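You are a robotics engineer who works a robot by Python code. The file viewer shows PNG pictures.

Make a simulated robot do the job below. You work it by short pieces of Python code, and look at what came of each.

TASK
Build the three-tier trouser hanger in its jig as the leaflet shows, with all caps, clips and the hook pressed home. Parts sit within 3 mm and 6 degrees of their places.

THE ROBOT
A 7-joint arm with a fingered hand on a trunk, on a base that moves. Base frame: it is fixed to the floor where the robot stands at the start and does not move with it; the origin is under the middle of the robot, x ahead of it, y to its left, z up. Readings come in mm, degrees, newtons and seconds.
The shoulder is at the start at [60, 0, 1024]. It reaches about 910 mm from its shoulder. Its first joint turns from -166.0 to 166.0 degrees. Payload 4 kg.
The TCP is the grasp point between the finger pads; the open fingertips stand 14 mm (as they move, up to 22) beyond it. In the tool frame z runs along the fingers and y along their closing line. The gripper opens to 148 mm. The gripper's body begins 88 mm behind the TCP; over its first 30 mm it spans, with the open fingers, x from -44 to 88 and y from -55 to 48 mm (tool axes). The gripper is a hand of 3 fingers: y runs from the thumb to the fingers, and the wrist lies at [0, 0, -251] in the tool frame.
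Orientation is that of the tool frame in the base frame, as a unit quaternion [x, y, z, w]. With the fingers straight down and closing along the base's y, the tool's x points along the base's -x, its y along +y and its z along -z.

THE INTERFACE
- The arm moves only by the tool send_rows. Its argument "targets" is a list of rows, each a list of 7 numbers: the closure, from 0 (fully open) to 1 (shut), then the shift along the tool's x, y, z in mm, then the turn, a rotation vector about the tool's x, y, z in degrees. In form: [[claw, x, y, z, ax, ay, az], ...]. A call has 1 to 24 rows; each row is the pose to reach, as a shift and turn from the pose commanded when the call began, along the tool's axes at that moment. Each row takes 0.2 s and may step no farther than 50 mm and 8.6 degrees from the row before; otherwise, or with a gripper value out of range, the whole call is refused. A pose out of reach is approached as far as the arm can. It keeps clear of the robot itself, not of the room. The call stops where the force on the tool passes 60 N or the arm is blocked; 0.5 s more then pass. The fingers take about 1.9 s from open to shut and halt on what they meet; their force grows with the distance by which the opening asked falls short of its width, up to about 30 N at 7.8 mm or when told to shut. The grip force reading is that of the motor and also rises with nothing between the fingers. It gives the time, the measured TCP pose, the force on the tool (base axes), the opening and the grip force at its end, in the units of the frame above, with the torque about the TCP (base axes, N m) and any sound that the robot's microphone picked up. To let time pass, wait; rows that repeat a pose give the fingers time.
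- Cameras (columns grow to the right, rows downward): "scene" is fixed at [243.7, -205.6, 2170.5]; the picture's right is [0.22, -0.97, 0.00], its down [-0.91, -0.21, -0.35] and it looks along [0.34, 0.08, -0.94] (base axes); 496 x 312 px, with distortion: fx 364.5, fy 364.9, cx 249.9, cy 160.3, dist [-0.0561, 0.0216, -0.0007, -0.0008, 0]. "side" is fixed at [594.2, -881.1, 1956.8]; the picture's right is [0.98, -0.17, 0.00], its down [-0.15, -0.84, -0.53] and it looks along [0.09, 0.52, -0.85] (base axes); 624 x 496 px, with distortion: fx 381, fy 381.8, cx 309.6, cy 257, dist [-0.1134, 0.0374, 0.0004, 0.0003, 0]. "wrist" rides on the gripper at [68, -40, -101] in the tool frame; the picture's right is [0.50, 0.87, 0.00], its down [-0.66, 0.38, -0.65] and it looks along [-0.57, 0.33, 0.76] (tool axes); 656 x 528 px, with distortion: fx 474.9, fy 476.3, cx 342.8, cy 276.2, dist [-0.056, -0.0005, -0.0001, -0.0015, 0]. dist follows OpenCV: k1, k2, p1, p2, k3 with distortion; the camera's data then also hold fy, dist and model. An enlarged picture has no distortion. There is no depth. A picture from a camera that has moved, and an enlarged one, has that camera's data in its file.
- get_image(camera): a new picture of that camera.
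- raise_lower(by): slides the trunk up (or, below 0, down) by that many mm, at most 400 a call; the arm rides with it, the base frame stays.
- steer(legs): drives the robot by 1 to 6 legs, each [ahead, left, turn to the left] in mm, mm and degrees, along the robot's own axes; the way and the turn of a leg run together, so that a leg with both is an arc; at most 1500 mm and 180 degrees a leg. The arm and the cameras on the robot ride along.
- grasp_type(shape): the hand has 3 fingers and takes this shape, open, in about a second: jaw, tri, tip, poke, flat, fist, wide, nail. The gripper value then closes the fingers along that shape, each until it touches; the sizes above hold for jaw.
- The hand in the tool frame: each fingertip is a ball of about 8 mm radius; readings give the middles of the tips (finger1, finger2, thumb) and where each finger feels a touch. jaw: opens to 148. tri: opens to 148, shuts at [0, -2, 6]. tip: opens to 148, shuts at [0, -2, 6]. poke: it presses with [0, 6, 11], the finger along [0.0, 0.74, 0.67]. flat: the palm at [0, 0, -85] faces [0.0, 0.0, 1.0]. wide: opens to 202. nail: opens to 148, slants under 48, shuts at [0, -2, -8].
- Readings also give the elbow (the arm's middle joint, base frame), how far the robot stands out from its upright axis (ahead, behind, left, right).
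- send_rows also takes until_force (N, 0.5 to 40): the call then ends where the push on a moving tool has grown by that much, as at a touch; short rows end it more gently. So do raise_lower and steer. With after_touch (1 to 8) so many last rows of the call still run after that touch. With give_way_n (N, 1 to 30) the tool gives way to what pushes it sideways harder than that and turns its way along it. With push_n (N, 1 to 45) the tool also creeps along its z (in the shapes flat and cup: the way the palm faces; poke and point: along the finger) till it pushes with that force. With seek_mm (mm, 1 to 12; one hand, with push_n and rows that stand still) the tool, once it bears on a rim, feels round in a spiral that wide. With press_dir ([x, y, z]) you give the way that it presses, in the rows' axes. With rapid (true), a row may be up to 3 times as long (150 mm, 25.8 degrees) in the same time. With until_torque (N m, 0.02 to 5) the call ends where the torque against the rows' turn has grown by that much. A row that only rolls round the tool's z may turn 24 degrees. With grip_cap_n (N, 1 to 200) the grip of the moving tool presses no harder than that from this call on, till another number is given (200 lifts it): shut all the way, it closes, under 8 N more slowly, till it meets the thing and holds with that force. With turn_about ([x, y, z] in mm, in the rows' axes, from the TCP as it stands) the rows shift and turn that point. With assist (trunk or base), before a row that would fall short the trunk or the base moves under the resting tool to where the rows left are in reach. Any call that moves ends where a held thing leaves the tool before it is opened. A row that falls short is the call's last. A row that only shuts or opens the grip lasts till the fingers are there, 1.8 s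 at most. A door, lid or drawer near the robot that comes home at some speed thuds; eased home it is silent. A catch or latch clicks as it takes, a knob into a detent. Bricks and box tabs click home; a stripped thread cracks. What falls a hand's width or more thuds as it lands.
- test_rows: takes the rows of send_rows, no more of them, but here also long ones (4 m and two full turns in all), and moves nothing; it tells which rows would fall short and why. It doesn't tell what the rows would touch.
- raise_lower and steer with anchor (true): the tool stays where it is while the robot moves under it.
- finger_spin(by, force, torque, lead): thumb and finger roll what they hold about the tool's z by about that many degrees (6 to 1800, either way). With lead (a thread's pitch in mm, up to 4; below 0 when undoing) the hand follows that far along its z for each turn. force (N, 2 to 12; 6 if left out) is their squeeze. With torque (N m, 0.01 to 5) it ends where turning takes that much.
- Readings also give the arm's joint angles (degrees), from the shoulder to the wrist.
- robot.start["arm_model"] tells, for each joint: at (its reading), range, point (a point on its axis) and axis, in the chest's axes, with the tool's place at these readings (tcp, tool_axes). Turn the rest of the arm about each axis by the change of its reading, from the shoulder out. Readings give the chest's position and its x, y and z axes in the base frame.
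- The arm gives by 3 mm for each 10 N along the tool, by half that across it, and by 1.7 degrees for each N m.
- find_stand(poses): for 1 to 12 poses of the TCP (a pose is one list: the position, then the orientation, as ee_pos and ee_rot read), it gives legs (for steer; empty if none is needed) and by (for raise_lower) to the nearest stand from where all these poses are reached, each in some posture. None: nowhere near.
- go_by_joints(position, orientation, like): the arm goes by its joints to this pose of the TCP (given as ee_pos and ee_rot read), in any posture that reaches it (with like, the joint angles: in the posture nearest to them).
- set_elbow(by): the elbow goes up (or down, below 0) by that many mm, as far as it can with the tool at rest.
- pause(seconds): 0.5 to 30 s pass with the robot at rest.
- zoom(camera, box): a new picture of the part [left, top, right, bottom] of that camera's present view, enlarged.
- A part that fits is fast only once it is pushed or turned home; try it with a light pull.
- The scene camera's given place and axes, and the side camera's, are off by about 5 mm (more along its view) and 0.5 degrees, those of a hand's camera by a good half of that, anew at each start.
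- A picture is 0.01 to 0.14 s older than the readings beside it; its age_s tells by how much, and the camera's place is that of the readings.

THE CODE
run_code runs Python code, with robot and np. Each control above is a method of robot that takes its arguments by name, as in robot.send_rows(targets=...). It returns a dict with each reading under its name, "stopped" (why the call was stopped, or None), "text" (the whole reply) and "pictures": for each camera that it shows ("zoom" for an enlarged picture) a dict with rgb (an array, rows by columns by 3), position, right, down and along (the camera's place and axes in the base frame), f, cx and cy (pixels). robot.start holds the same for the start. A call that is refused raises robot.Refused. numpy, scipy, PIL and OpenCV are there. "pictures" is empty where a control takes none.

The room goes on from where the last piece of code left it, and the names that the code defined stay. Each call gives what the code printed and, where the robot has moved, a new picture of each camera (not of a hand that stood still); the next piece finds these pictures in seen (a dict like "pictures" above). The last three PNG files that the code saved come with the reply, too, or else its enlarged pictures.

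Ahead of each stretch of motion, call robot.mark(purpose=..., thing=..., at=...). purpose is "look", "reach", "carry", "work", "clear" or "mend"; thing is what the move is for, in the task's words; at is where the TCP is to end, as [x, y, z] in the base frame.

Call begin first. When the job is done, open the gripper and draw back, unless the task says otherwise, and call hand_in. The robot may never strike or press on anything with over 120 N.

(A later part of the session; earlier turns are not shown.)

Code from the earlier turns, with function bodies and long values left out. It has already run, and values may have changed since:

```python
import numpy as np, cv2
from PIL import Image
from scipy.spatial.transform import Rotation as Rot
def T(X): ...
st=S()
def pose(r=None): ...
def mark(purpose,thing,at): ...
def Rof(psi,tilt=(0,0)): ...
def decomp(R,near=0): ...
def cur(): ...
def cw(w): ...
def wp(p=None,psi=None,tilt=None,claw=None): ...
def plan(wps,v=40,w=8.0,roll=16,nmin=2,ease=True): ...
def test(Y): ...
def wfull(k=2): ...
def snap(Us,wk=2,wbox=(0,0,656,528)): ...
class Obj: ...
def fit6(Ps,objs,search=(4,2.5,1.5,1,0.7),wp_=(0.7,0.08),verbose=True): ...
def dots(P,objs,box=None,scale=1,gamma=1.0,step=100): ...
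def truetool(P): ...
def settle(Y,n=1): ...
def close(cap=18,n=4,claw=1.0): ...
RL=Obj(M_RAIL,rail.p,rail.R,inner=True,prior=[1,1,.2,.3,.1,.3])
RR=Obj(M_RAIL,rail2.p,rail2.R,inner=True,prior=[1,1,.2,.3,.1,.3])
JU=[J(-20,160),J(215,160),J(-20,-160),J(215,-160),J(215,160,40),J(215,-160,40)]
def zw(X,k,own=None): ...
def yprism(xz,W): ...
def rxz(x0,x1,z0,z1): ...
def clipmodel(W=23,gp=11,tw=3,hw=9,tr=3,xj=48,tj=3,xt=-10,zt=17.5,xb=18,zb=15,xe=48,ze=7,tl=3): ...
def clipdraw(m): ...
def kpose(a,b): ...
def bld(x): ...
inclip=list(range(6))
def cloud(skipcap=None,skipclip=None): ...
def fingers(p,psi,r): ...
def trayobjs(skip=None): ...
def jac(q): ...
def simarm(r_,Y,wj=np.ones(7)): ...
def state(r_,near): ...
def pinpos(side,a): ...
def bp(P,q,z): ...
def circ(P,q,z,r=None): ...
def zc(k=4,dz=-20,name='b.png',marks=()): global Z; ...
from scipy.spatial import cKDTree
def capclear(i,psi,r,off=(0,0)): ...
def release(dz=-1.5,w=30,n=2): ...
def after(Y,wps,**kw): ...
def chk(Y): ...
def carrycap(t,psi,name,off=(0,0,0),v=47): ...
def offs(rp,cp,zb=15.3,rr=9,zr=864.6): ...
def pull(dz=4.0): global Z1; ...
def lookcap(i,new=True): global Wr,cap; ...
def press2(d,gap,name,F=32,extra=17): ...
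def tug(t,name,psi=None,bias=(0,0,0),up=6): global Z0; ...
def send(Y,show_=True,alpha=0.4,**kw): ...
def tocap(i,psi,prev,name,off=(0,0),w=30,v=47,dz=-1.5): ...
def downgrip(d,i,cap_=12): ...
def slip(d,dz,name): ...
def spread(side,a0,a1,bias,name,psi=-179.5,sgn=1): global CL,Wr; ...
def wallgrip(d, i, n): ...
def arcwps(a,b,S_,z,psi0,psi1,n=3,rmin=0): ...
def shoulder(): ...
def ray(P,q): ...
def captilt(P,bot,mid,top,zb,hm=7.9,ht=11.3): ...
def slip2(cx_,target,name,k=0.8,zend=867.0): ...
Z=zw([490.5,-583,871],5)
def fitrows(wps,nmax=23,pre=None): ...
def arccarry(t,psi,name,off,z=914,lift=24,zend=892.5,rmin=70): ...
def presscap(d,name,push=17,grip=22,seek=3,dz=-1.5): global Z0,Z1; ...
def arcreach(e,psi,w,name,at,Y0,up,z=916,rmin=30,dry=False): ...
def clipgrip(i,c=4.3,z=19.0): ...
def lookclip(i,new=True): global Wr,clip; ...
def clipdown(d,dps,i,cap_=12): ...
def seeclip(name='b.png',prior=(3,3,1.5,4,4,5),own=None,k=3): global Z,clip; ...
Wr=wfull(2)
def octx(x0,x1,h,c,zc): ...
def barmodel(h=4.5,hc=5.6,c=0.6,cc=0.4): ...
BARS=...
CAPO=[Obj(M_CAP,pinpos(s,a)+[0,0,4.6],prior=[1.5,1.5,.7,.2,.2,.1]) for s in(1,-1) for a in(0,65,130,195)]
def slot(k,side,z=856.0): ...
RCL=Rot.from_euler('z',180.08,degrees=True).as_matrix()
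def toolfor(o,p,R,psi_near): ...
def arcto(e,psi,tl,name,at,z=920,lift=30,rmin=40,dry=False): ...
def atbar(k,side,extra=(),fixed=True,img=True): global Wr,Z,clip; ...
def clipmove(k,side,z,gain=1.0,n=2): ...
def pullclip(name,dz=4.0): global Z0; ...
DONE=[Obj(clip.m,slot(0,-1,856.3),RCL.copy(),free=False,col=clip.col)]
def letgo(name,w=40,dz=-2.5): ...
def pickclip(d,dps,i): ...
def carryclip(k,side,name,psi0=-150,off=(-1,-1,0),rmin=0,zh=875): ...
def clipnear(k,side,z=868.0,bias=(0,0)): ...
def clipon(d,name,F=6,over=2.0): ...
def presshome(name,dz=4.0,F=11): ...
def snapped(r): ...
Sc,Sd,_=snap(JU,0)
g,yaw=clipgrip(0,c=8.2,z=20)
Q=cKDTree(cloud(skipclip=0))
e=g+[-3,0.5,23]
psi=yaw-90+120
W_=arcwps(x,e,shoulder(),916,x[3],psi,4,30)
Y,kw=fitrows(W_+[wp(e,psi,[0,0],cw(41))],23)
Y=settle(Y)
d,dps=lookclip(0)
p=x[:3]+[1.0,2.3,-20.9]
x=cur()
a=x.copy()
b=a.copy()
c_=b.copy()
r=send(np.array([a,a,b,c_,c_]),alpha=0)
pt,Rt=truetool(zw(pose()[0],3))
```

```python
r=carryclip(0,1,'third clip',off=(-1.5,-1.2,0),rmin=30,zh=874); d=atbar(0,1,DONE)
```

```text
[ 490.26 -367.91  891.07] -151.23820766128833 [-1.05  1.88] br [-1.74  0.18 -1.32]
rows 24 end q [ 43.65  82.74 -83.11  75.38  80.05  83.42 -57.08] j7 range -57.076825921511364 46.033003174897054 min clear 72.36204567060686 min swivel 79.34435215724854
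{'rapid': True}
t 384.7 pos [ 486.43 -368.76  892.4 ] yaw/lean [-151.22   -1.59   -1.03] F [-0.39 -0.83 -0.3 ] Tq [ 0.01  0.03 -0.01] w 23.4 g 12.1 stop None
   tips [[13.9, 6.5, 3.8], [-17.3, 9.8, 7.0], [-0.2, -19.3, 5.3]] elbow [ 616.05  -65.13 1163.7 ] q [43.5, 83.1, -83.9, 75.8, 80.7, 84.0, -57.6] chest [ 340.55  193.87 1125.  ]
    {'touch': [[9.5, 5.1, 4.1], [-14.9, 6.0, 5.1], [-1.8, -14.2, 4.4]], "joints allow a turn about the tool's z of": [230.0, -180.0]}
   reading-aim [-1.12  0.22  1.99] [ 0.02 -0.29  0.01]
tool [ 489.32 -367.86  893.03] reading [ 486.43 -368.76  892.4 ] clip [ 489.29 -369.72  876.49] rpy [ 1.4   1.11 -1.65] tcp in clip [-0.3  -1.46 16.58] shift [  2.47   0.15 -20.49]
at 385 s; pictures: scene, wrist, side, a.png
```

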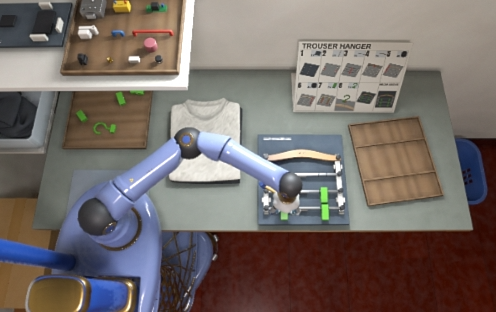

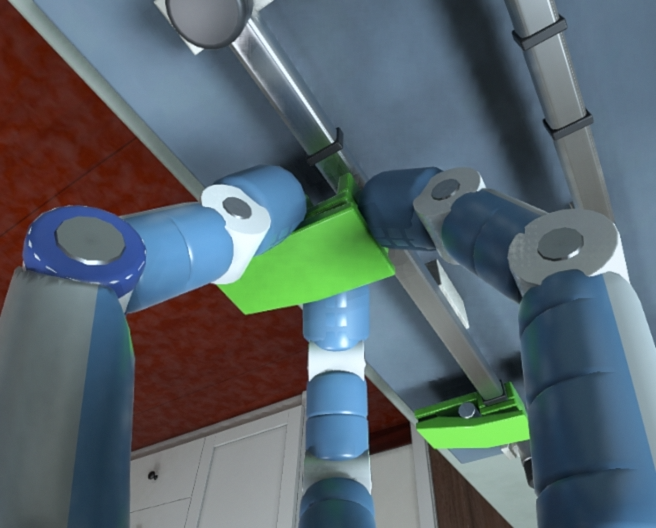

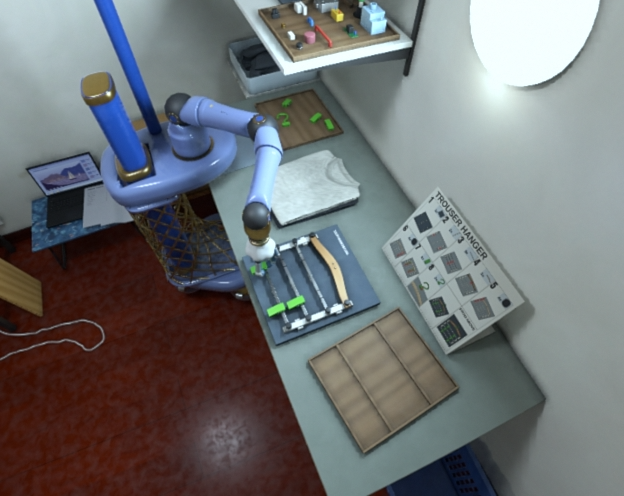

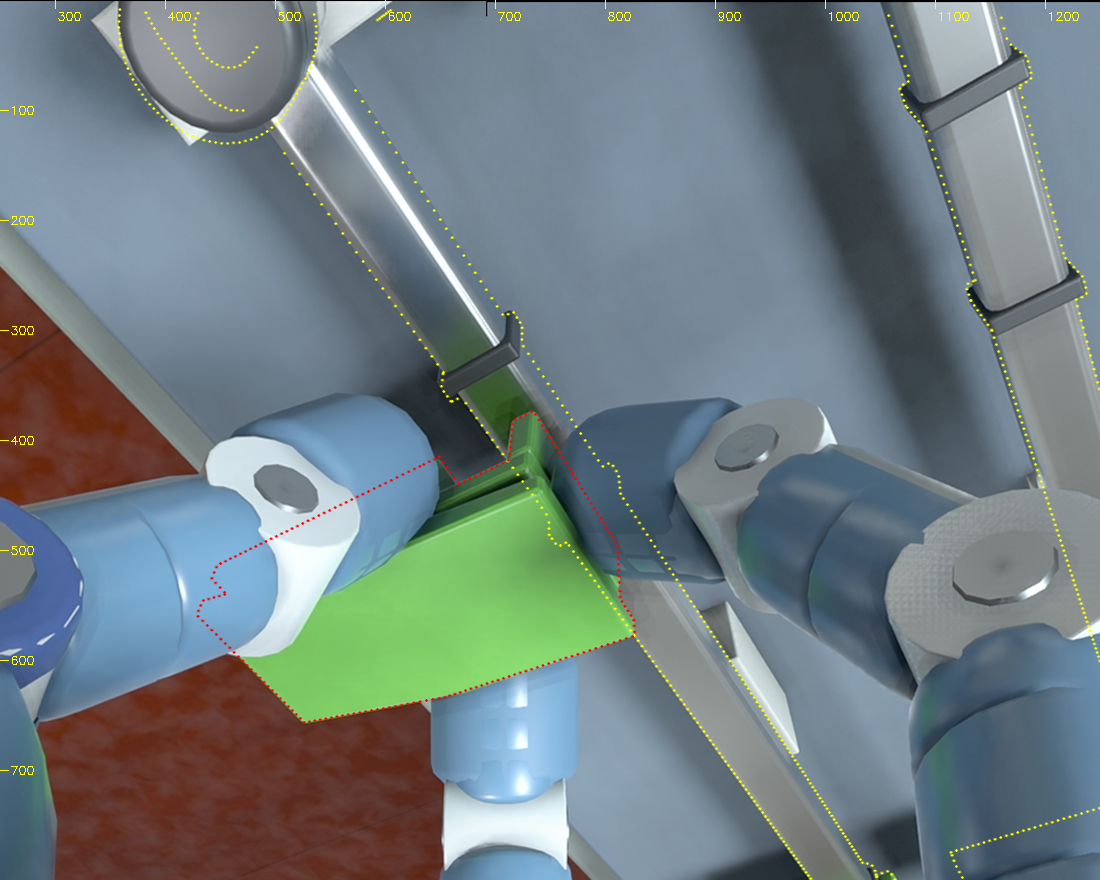

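```python
def refit_frame():
    global Sc,Sd
    Sc,Sd,_=snap(JU,0); O=BARS+CAPO+[RL,RR]
    for o in O: o.free=True; o.prior=[1,1,.1,.1,.1,.3]
    for o in (RL,RR): fit6([Sc,Sd],[o],search=(1.5,1,.7,.5),verbose=False)
    fit6([Sc,Sd],CAPO,search=(1.5,1,.7,.5),verbose=False)
    fit6([Sc,Sd],BARS,search=(1.5,1,.7,.5),verbose=False)
    for o in O: o.free=False
    print('rails',RL.p,RR.p,'bars',[o.p[:2] for o in BARS])
def atbar(k,side,extra=(),img=True):
    global Wr,Z,clip
    Wr=wfull(2); O=BARS+CAPO+[RL,RR]+list(extra); fit6([Wr],O,search=(5,4,3,2,1.5,1,.7),wp_=(3,.1),verbose=False)
    pt,Rt=truetool(Wr); clip.p=pt+Rt@clip.rel[0]; clip.R=Rt@clip.rel[1]; clip.prior=[2,2,1.5,3,3,3]; clip.free=True
    b=BARS[k]; bb=Obj(b.m,b.p.copy(),b.R.copy(),prior=[1,1,.1,.1,.1,.1],keep=lambda P,V:np.abs(V[:,0]-side*75)<45)
    Wr.cam='w'
    fit6([Wr],[clip],search=(2,1.5,1,.7,.5),verbose=False); fit6([Wr],[bb],search=(1.2,.8,.5),verbose=False); Wr.cam='wrist'
    clip.rel=(Rt.T@(clip.p-pt),Rt.T@clip.R); s=slot(k,side,856.6)+np.r_[(bb.p-b.p)[:2],0]
    print('tool',pt,'reading',pose()[0],'bar off',bb.p-b.p,'clip',clip.p,'rpy',Rot.from_matrix(RCL.T@clip.R).as_euler('xyz',degrees=True),'tcp in clip',clip.R.T@(pt-clip.p),'shift',s-clip.p)
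    if img: Image.fromarray(dots(Wr,[o for o in O if o is not b]+[clip,bb],[400,150,1000,700],1.4,.7)).save('a.png')
    return s-clip.p
refit_frame(); d=atbar(0,1,DONE)
```

```text
rails [ 588.6  -305.85  856.19] [ 589.64 -581.53  855.9 ] bars [array([ 491.23, -443.73]), array([ 557.71, -444.1 ]), array([ 621.22, -443.71])]
tool [ 489.17 -367.24  894.17] reading [ 486.43 -368.76  892.4 ] bar off [0.3  0.   0.01] clip [ 489.14 -369.13  877.61] rpy [ 1.51  1.17 -1.61] tcp in clip [-0.32 -1.46 16.6 ] shift [  2.22   0.25 -21.01]
at 385 s; pictures: a.png
```

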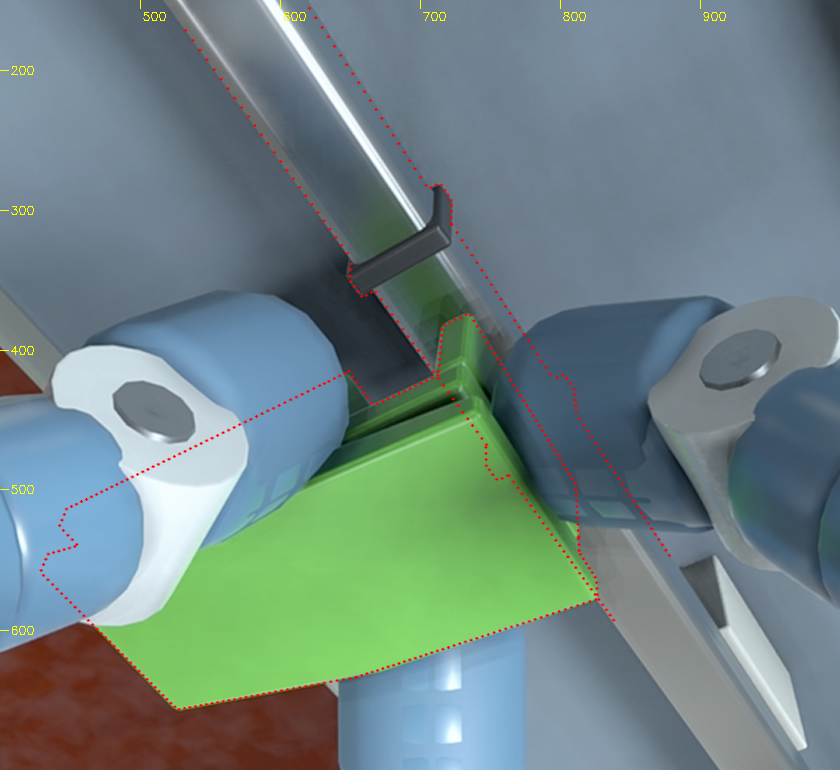

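```python
def clipnear(k,side,d,z=868.3,bias=(0,0),kr=0.8):
    x=cur(); pt,Rt=truetool(Wr); dR=Rot.from_rotvec(kr*Rot.from_matrix(RCL@clip.R.T).as_rotvec()).as_matrix()
    dd=np.r_[d[:2]+bias,z-clip.p[2]]+dR@(pt-clip.p)-(pt-clip.p); psi,tl=decomp(dR@Rof(x[3],x[4:6]),x[3]); y=np.r_[x[:3]+dd,psi,tl,x[6]]
    r=send(np.array([x+(y-x)*[1,1,.5,1,1,1,1],y,y]),alpha=0,show_=False)
    print('F',r['ft_force'],r.get('heard')); return atbar(k,side,DONE)
d=clipnear(0,1,d,bias=(-0.5,0))
```

```text
F [-0.1, 0.8, -0.2] None
tool [ 492.44 -366.64  882.29] reading [ 489.62 -368.25  883.5 ] bar off [ 0.05 -0.05  0.01] clip [ 492.47 -368.38  865.63] rpy [ 0.72 -0.95  0.04] tcp in clip [ 0.3  -1.53 16.68] shift [-1.36 -0.55 -9.03]
at 386 s; pictures: scene, wrist, side, a.png
```

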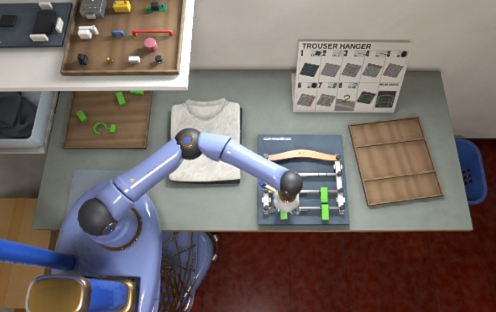

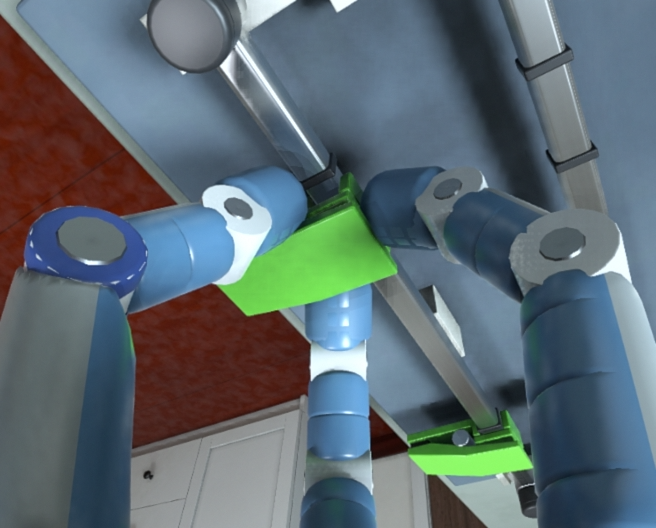

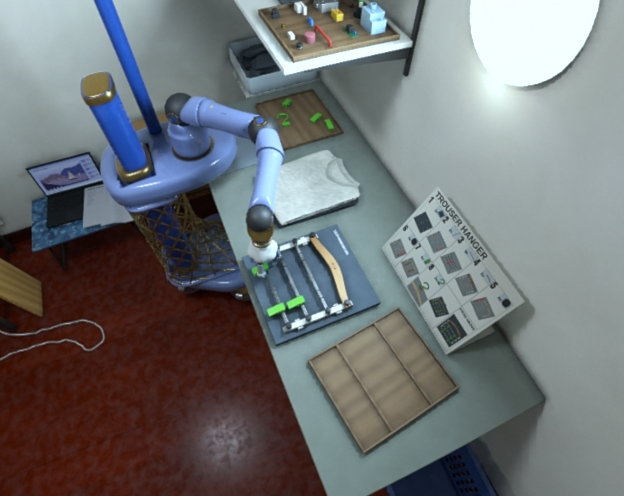

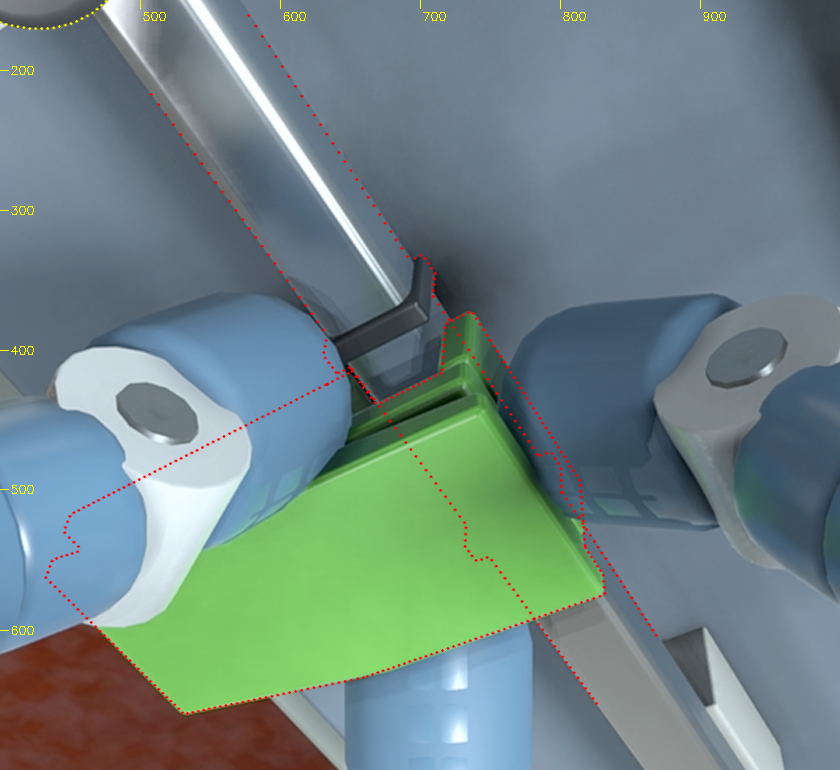

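```python
def clipon(d,name,F=8,over=3.5):
    x=cur(); y=x.copy(); y[:2]+=d[:2]; rows=[y.copy(),y.copy()] if d[2]>-10.5 else [y.copy()]; z=0; tot=-d[2]+over
    while z<tot-0.1: s=min(2.0,tot-z); z+=s; y[2]-=s; rows.append(y.copy())
    mark('carry',name,y[:3]); return send(np.array(rows),alpha=0,until_force=F)
r=clipon(d+[-0.3,0,0],'third clip')
if snapped(r): pullclip('third clip',4+0.3*max(0,r['ft_force'][2])+0.5)
else: d=atbar(0,1,DONE)
```

```text
t 387.6 pos [ 488.41 -369.52  880.1 ] yaw/lean [-150.27   -2.75   -0.18] F [ 1.07 -0.24  2.5 ] Tq [-0.01 -0.06 -0.02] w 23.1 g 12.3 stop stopped in row 7: the force on the tool changed by as much as was asked; the commanded pose now lies on the row's line, as far along as the tool got
   tips [[13.6, 7.7, 4.6], [-17.4, 10.6, 4.6], [0.2, -19.4, 5.6]] elbow [ 613.99  -65.18 1154.9 ] q [44.0, 84.1, -82.8, 73.9, 79.9, 83.3, -56.9] chest [ 340.6   194.07 1124.9 ]
    {'touch': [[9.2, 5.3, 5.5], [-14.7, 5.9, 5.5], [-2.5, -15.1, 4.6]], "joints allow a turn about the tool's z of": [230.0, -120.0], 'stopped in row 7': "the force on the tool changed by as much as was asked; the commanded pose now lies on the row's line, as far along as the tool got"}
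tool [ 490.7  -368.67  880.35] reading [ 488.41 -369.52  880.1 ] bar off [-0.02 -0.32  0.02] clip [ 490.7  -370.47  864.33] rpy [ 2.66 -1.08 -0.03] tcp in clip [ 0.3  -1.05 16.08] shift [ 0.34  1.27 -7.73]
at 388 s; pictures: scene, wrist, side, a.png
```

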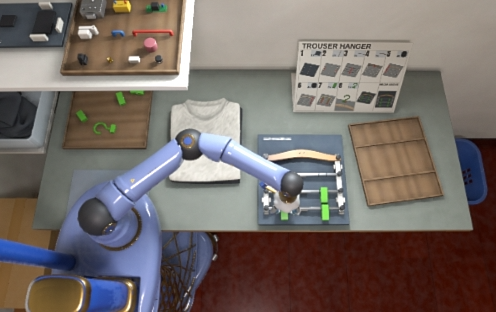

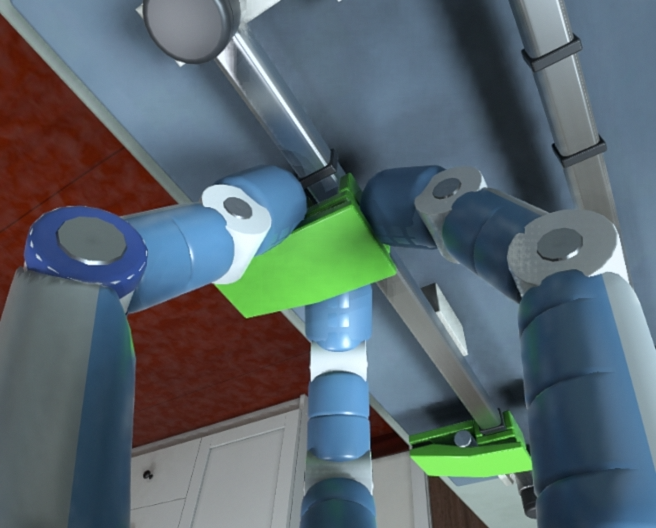

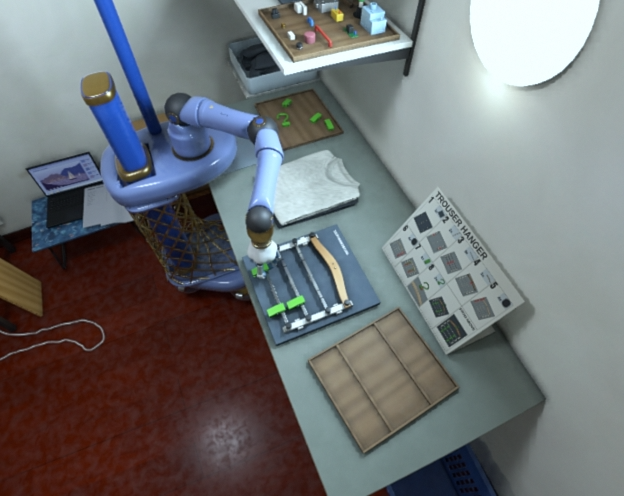

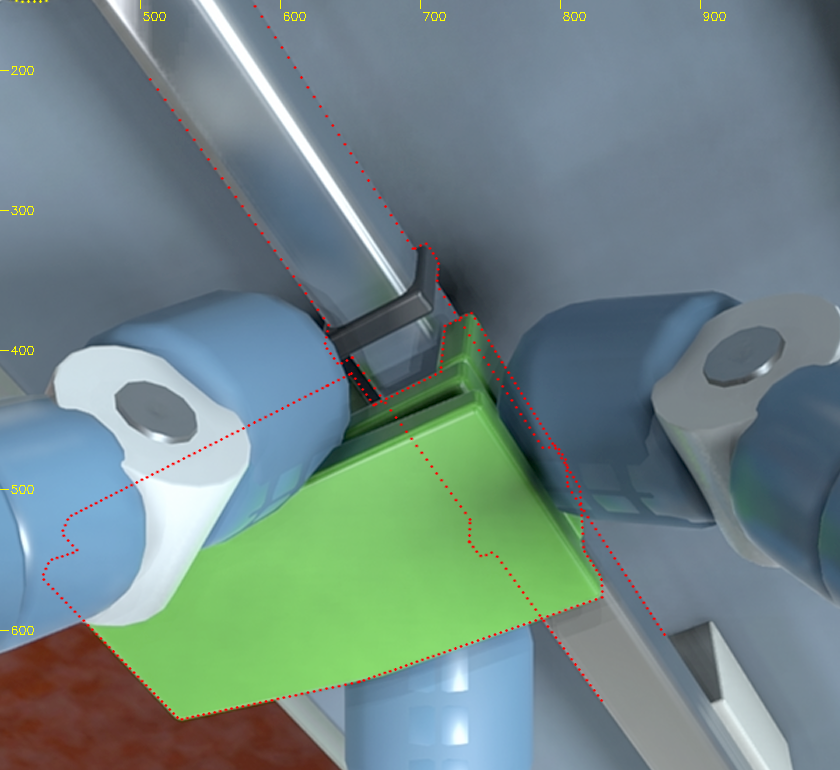

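```python
x=cur(); rows=[np.r_[x[:3]+[0.25,1.5,dz],x[3:]] for dz in (1.5,1,-1,-3,-5,-7,-8.5,-10,-11.3)]
r=send(np.array(rows),alpha=0,until_force=9)
if snapped(r): pullclip('third clip',4+0.3*max(0,r['ft_force'][2])+0.5)
else: d=atbar(0,1,DONE)
```

```text
t 389.9 pos [ 489.   -368.73  872.4 ] yaw/lean [-150.12   -2.76   -0.18] F [-1.12  0.05  3.7 ] Tq [ 0.06 -0.    0.05] w 22.8 g 12.0 stop None
   tips [[13.6, 7.7, 4.6], [-17.8, 9.7, 5.5], [0.0, -17.1, 4.9]] elbow [ 618.72  -66.04 1153.1 ] q [43.8, 84.6, -81.9, 74.2, 80.1, 82.3, -57.0] chest [ 340.4   194.11 1125.  ]
    {'touch': [[9.1, 5.9, 4.3], [-14.2, 7.1, 3.9], [-1.0, -14.5, 5.3]], "joints allow a turn about the tool's z of": [230.0, -120.0], 'heard': 'snap'}
   reading-aim [ 1.36 -0.69  4.35] [-0.32  0.04 -0.19]
t 390.7 pos [ 489.34 -368.6   874.7 ] yaw/lean [-150.02   -2.68    0.06] F [ 0.17 -0.14 -2.  ] Tq [0.05 0.02 0.03] w 22.8 g 12.1 stop None
   tips [[13.6, 7.7, 4.6], [-17.8, 9.7, 5.5], [0.0, -17.1, 4.9]] elbow [ 618.85  -65.45 1155.1 ] q [44.0, 84.1, -81.9, 74.1, 79.6, 82.7, -57.1] chest [ 340.63  193.75 1124.9 ]
    {'touch': [[8.9, 6.3, 4.8], [-13.8, 7.1, 4.2], [-1.4, -14.1, 4.5]], "joints allow a turn about the tool's z of": [230.0, -120.0]}
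   reading-aim [ 1.7  -0.56  1.04] [-0.07 -0.04 -0.09]
at 391 s; pictures: scene, wrist, side, b.png
```

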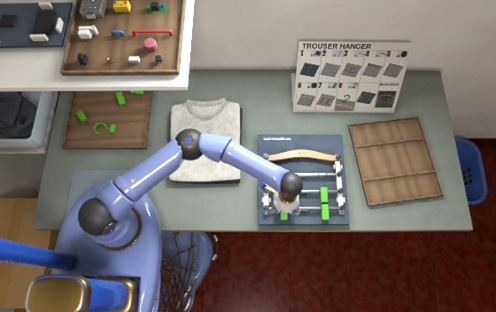

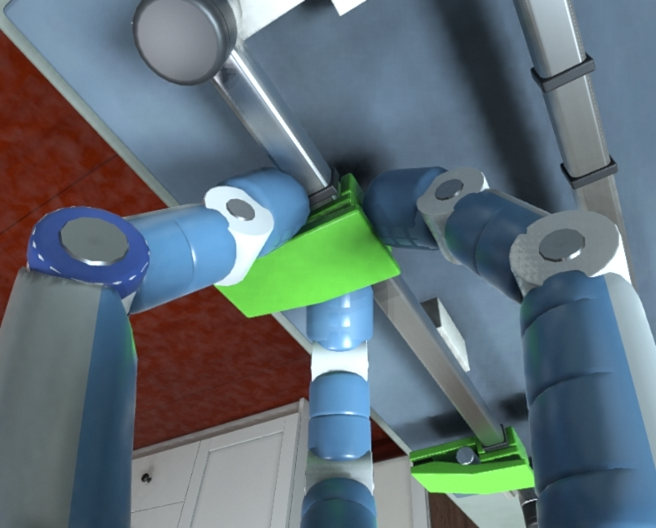

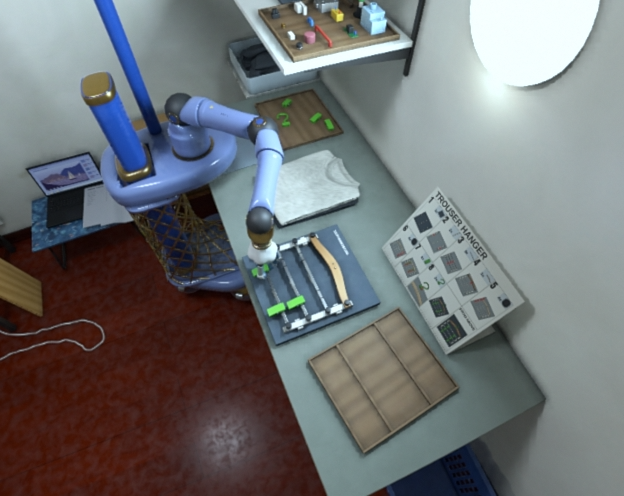

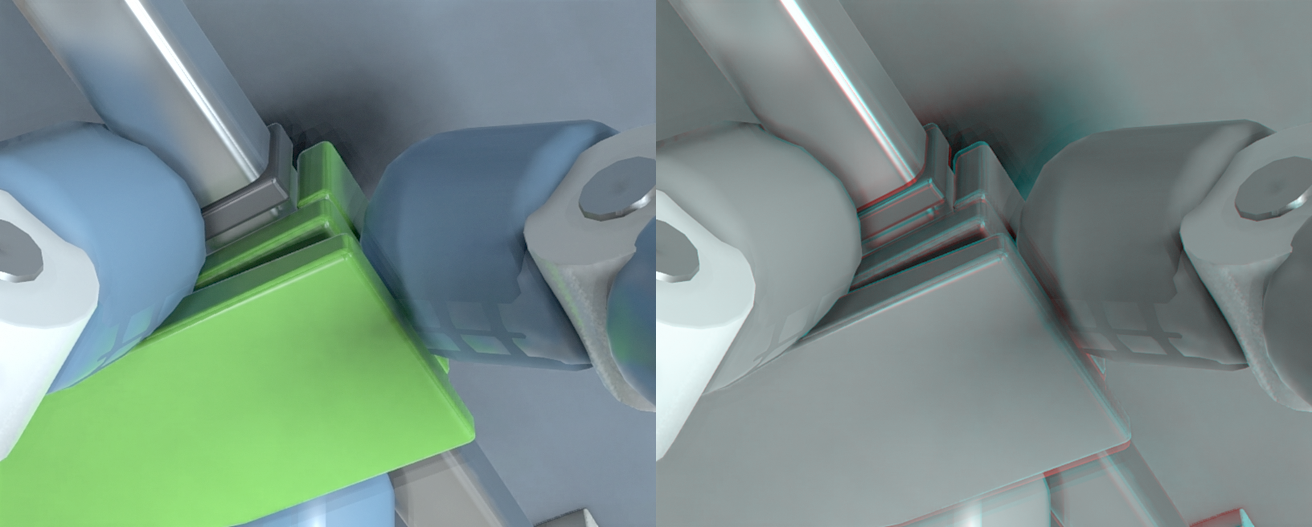

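```python
DONE.append(Obj(clip.m,slot(0,1,856.7),RCL.copy(),free=False,col=clip.col))
p,R=pose(); st.cmd=(p+[0,0,0.5],R)
Y0=letgo('third clip',dz=-1.5); g,yaw=clipgrip(2,c=3.0); e=g+[-4.0,1.0,24]
r=arcreach(e,yaw-90+120,38,'fourth clip',g,Y0,908,rmin=20)
d,dps=lookclip(2)
```

```text
heard None
rows 24 end q [-36.5   82.77 -77.27  65.7   78.06  81.52 -55.68] j7 range -60.21164816399634 -55.679290679352455 min clear 75.47291077471228 min swivel 75.39449342322644
{}
t 397.6 pos [992.32 247.19 866.5 ] yaw/lean [-61.99  -0.25   0.05] F [0.23 0.56 0.7 ] Tq [ 0.02 -0.05  0.01] w 37.5 g 0.1 stop None
   tips [[22.5, 13.8, 6.0], [-24.1, 14.1, 6.1], [0.2, -27.1, 6.0]] elbow [ 695.71  363.85 1155.8 ] q [-36.6, 83.4, -78.0, 65.6, 78.9, 82.1, -55.7] chest [ 340.66  194.36 1124.9 ]
    {"joints allow a turn about the tool's z of": [220.0, -120.0]}
   reading-aim [-0.11  1.6  -2.2 ] [0.05 0.25 0.05]
tool [994.54 246.79 867.07] [-61.88  -0.18  -0.02] clip [996.48 247.67 825.74] -92.1 shift [  1.79  -3.41 -22.33] dpsi -0.23
at 398 s; pictures: scene, wrist, side, a.png
```

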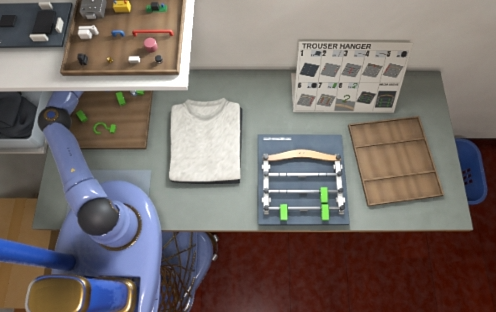

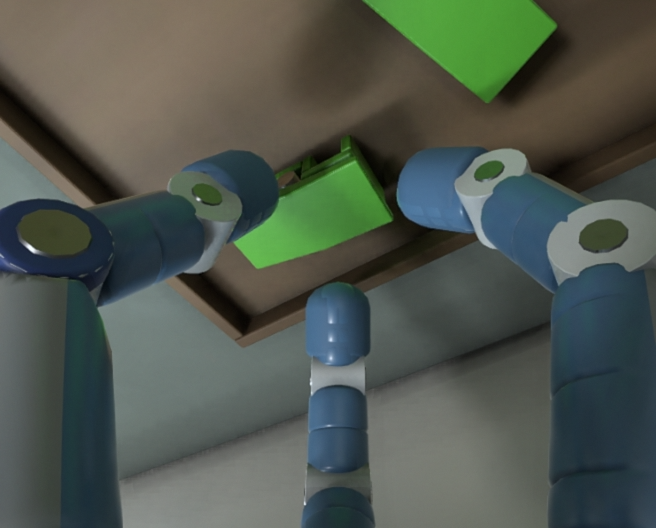

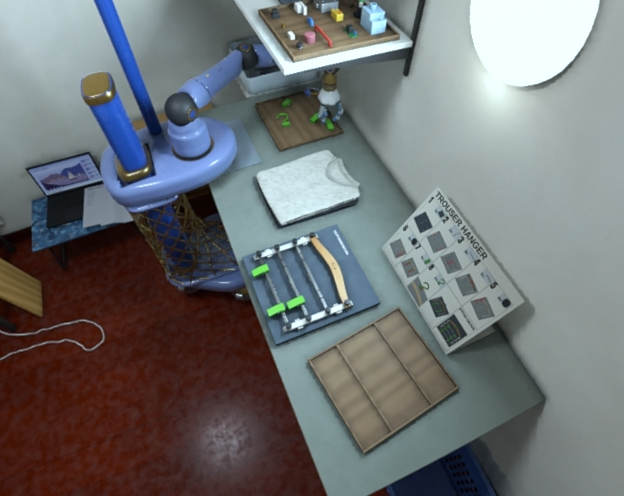

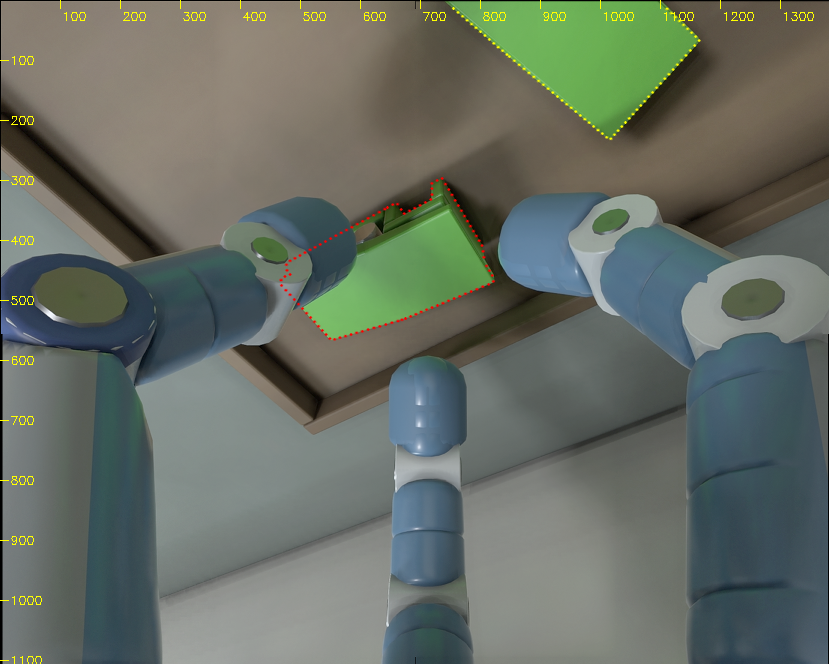

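```python
def pickclip(d,dps,i,cap_=9):
    ok=clipdown(d,dps,i,cap_)
    if not ok or not 20<st.r['width']<31: zc(); return False
    pt,Rt=truetool(zw(pose()[0],3)); yaw=np.degrees(np.arctan2(clip.R[1,0],clip.R[0,0])); clip.R=Rot.from_euler('z',yaw,degrees=True).as_matrix()
    clip.p=pt-clip.R@[2.0,-1.6,18.0]; seeclip(prior=(3,3,1.5,4,4,5),name=None); seeclip(prior=(2,2,1,4,4,5))
    return (clip.rel[1].T@-clip.rel[0])[2]<20.5
if pickclip([0.4,-2.5,-22.3],dps,2):
    r=carryclip(1,1,'fourth clip',off=(-1.0,-0.8,-1),rmin=30,zh=874); refit_frame(); d=atbar(1,1,DONE)
```

```text
t 400.4 pos [992.93 243.98 846.9 ] yaw/lean [-61.99  -0.25   0.05] F [-0.02 -1.02  1.3 ] Tq [-0.03  0.01  0.03] w 25.8 g 8.5 stop None
   tips [[16.8, 9.4, 4.8], [-18.3, 11.6, 5.0], [0.1, -18.8, 5.3]] elbow [ 693.19  362.68 1147.1 ] q [-36.2, 84.7, -76.6, 65.6, 79.4, 80.2, -56.0] chest [ 340.62  194.17 1125.  ]
    {'mean force': [-0.09, 0.07, 0.45], 'touch': [[11.4, 7.7, 1.6], [-15.0, 5.8, 5.1], [-3.0, -13.9, 5.1]], "joints allow a turn about the tool's z of": [220.0, -120.0]}
clip [995.   247.02 827.51] rpy [ -2.69   2.16 -92.8 ] tcp in clip [ 2.11 -2.38 19.93]
clip [995.1  246.95 827.36] rpy [ -2.64   2.09 -92.84] tcp in clip [ 2.07 -2.47 20.07]
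[ 555.44 -366.78  894.07] -149.09635853599397 [-2.43  2.09] br [-0.14 -0.25 -1.38]
rows 24 end q [ 38.03  83.01 -83.17  72.69  80.15  82.62 -50.96] j7 range -58.19231791142249 -50.963994947916724 min clear 71.71448440656934 min swivel 75.83187652643709
{}
t 405.6 pos [ 552.92 -370.73  893.9 ] yaw/lean [-148.88   -2.14   -2.55] F [-0.28  0.58 -0.3 ] Tq [ 0.01 -0.    0.02] w 26.6 g 6.2 stop None
   tips [[16.8, 9.4, 4.8], [-17.1, 10.4, 4.4], [0.1, -18.8, 5.3]] elbow [ 638.07  -43.85 1167.6 ] q [38.8, 82.8, -82.7, 72.0, 79.7, 82.3, -51.0] chest [ 342.75  193.17 1126.4 ]
    {'touch': [[10.7, 6.0, 3.6], [-15.7, 5.9, 4.7], [-3.1, -14.9, 5.3]], "joints allow a turn about the tool's z of": [220.0, -120.0]}
   reading-aim [-1.41 -2.97  1.52] [-0.12  0.06  0.19]
rails [ 588.65 -305.93  856.2 ] [ 589.62 -581.58  855.92] bars [array([ 491.16, -443.22]), array([ 557.78, -444.82]), array([ 621.14, -443.59])]
tool [ 555.17 -370.15  893.81] reading [ 552.92 -370.73  893.9 ] bar off [-0.52  0.25  0.  ] clip [ 558.02 -372.72  874.38] rpy [ 0.16  3.29 -0.2 ] tcp in clip [ 1.73 -2.51 19.58] shift [ -0.92   3.   -17.78]
at 406 s; pictures: scene, wrist, side, b.png, a.png
```

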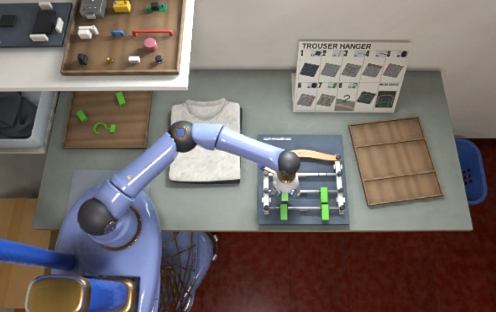

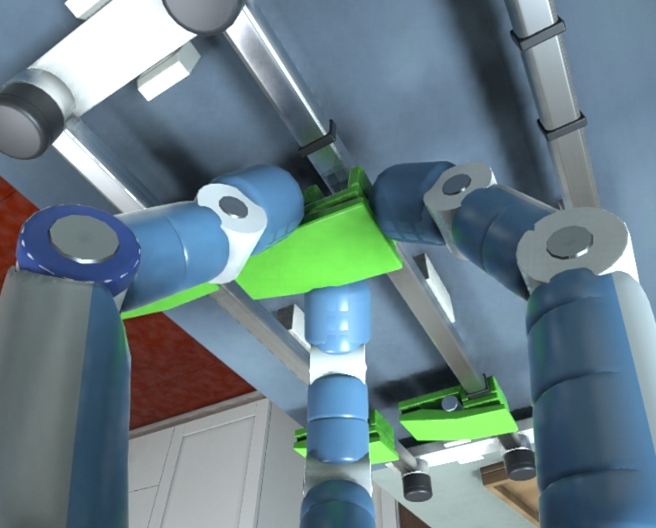

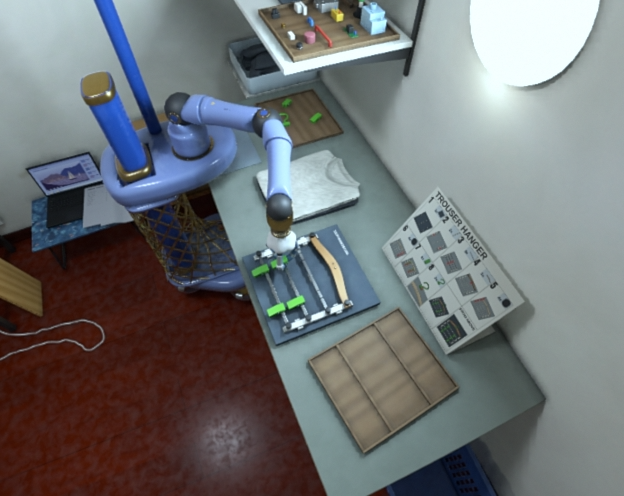

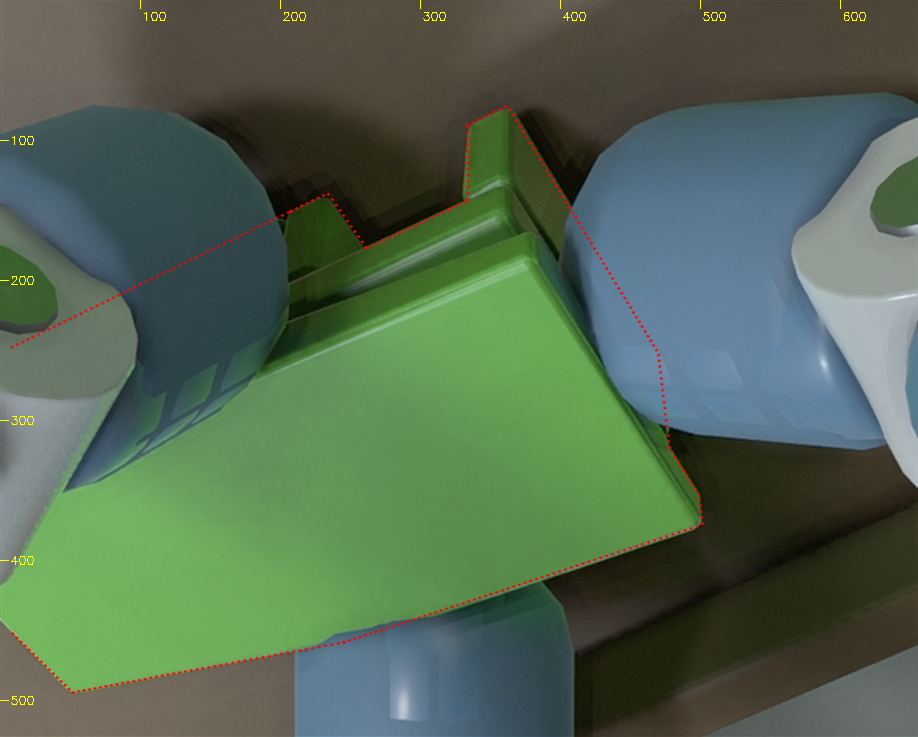

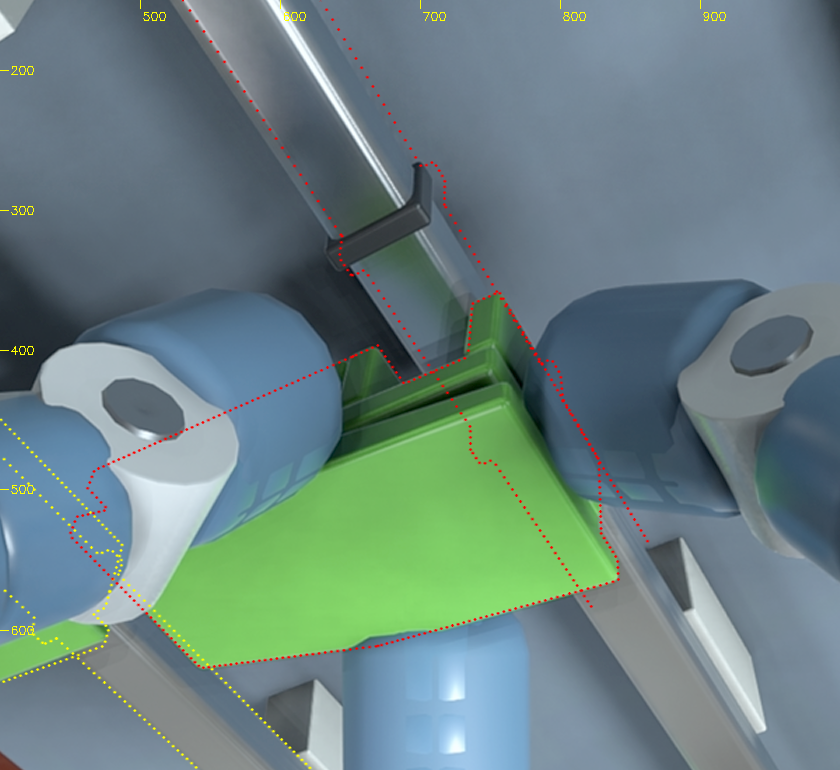

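```python
def barsfrompins():
    for k,b in enumerate(BARS):
        L,R_=pinpos(1,65*k),pinpos(-1,65*k); b.p=np.r_[(L+R_)[:2]/2,865.0]; b.R=Rot.from_euler('z',np.degrees(np.arctan2(*(L-R_)[1::-1])),degrees=True).as_matrix()
def refit_frame():
    global Sc,Sd
    Sc,Sd,_=snap(JU,0); O=CAPO+[RL,RR]
    for o in O: o.free=True; o.prior=[1,1,.1,.1,.1,.3]
    for o in (RL,RR): fit6([Sc,Sd],[o],search=(1.5,1,.7,.5),verbose=False)
    fit6([Sc,Sd],CAPO,search=(1.5,1,.7,.5),verbose=False)
    for o in O: o.free=False
    barsfrompins(); print('rails',RL.p,RR.p)
def atbar(k,side,extra=(),img=True):
    global Wr,Z,clip
    Wr=wfull(2); O=BARS+CAPO+[RL,RR]+list(extra); fit6([Wr],O,search=(5,4,3,2,1.5,1,.7),wp_=(3,.1),verbose=False)
    pt,Rt=truetool(Wr); clip.p=pt+Rt@clip.rel[0]; clip.R=Rt@clip.rel[1]; clip.prior=[2,2,1.5,3,3,3]; clip.free=True
    b=BARS[k]; vs=np.sign((T(Wr.pos)-clip.p)[1])
    bb=Obj(b.m,b.p.copy(),b.R.copy(),prior=[1.5,1.5,.1,.1,.1,.1],keep=lambda P,V:(np.abs(V[:,0]-side*74.85-vs*22)<14))
    Wr.cam='w'
    fit6([Wr],[clip],search=(2,1.5,1,.7,.5),verbose=False); fit6([Wr],[bb],search=(2,1.5,1,.7,.5),verbose=False); Wr.cam='wrist'
    clip.rel=(Rt.T@(clip.p-pt),Rt.T@clip.R); s=slot(k,side,856.6)+np.r_[(bb.p-b.p)[:2],0]
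    print('tool',pt,'reading',pose()[0],'bar off',bb.p-b.p,'clip',clip.p,'rpy',Rot.from_matrix(RCL.T@clip.R).as_euler('xyz',degrees=True),'tcp in clip',clip.R.T@(pt-clip.p),'shift',s-clip.p)
    if img: Image.fromarray(dots(Wr,[o for o in O if o is not b]+[clip,bb],[400,150,1000,700],1.4,.7)).save('a.png')
    return s-clip.p
barsfrompins(); print([b.p for b in BARS]); d=atbar(1,1,DONE)
```

```text
[array([ 491.65, -443.78,  865.  ]), array([ 556.65, -443.76,  865.  ]), array([ 621.65, -443.73,  865.  ])]
tool [ 555.46 -370.16  894.03] reading [ 552.92 -370.73  893.9 ] bar off [-0.17 -0.03  0.  ] clip [ 558.38 -372.64  874.71] rpy [ 0.13  3.44 -0.14] tcp in clip [ 1.75 -2.43 19.46] shift [ -2.16   3.7  -18.11]
at 406 s; pictures: a.png
```

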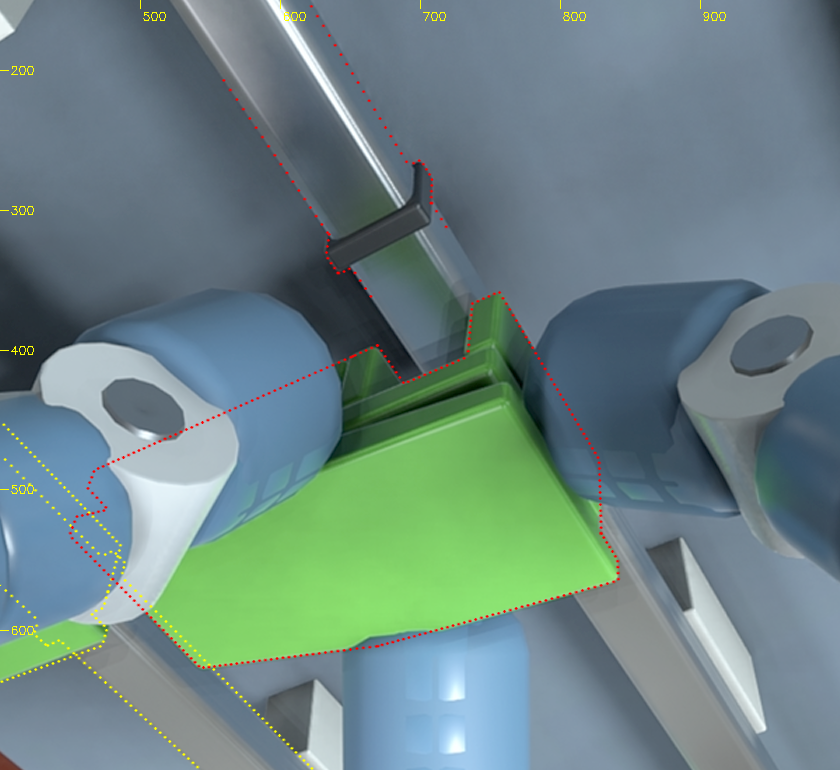

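```python
d=clipnear(1,1,d,z=868.5,bias=(0,-0.3),kr=0.9)
```

```text
F [0.9, -0.8, 0.3] None
tool [ 555.13 -363.63  887.99] reading [ 552.35 -364.65  888.5 ] bar off [-0.14 -0.15  0.01] clip [ 556.98 -365.95  868.55] rpy [-0.42  0.43 -0.09] tcp in clip [ 1.71 -2.46 19.44] shift [ -0.73  -3.1  -11.95]
at 406 s; pictures: scene, wrist, side, a.png
```

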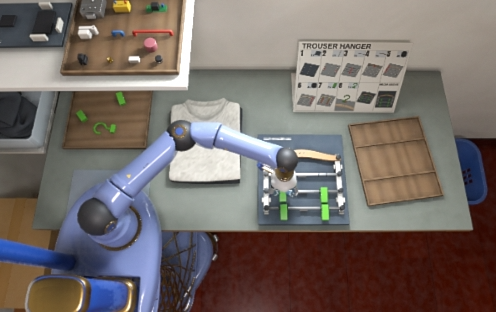

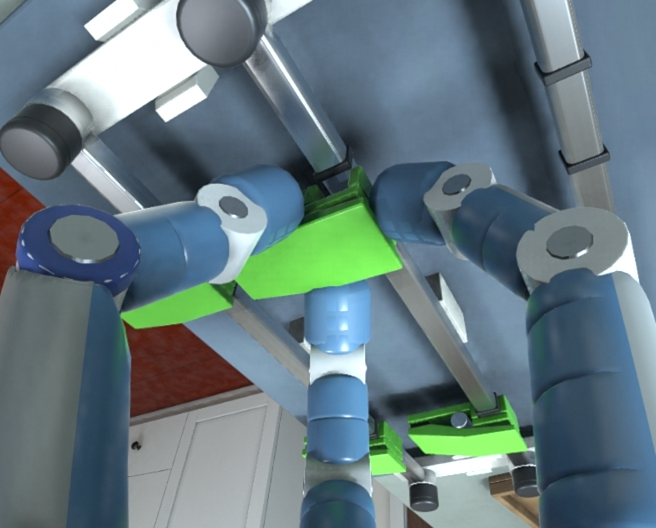

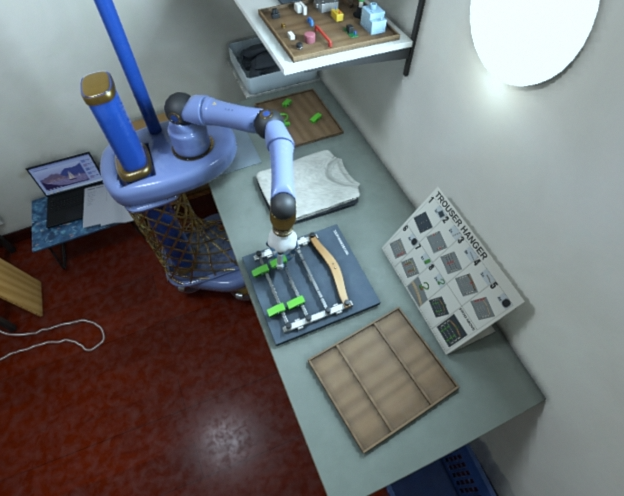

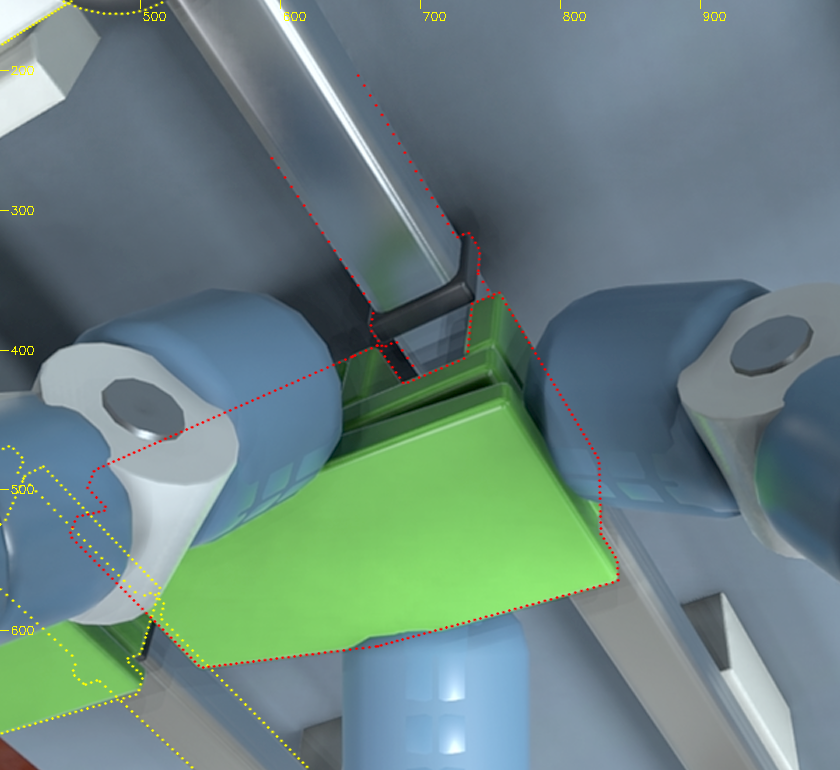

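```python
x=cur(); print(x[:3]-pose()[0]); y=x.copy(); y[:3]+=[-0.6,-2.4,-1.2]
r=send(np.array([y,y]),alpha=0,grip_cap_n=12); d=atbar(1,1,DONE)
```

```text
[ 0.31 -0.94 -1.59]
t 407.1 pos [ 551.61 -366.54  886.  ] yaw/lean [-148.9    -5.11   -2.1 ] F [ 0.79 -0.59  1.  ] Tq [0.   0.   0.02] w 25.9 g 8.8 stop None
   tips [[16.8, 9.4, 4.8], [-17.1, 10.4, 4.4], [0.1, -18.8, 5.3]] elbow [ 644.5   -40.79 1155.5 ] q [37.6, 84.9, -84.2, 71.7, 79.1, 82.5, -49.7] chest [ 342.78  193.27 1126.6 ]
    {'touch': [[10.7, 5.6, 3.5], [-15.8, 6.5, 4.8], [-3.2, -15.3, 4.7]], "joints allow a turn about the tool's z of": [220.0, -120.0]}
   reading-aim [-0.45  1.45  0.29] [ 0.24 -0.08 -0.03]
tool [ 553.92 -365.75  886.48] reading [ 551.61 -366.54  886.  ] bar off [-0.14 -0.21  0.01] clip [ 555.43 -368.06  867.05] rpy [-0.36  0.04 -0.71] tcp in clip [ 1.53 -2.42 19.41] shift [  0.82  -1.06 -10.45]
at 407 s; pictures: scene, wrist, side, a.png
```

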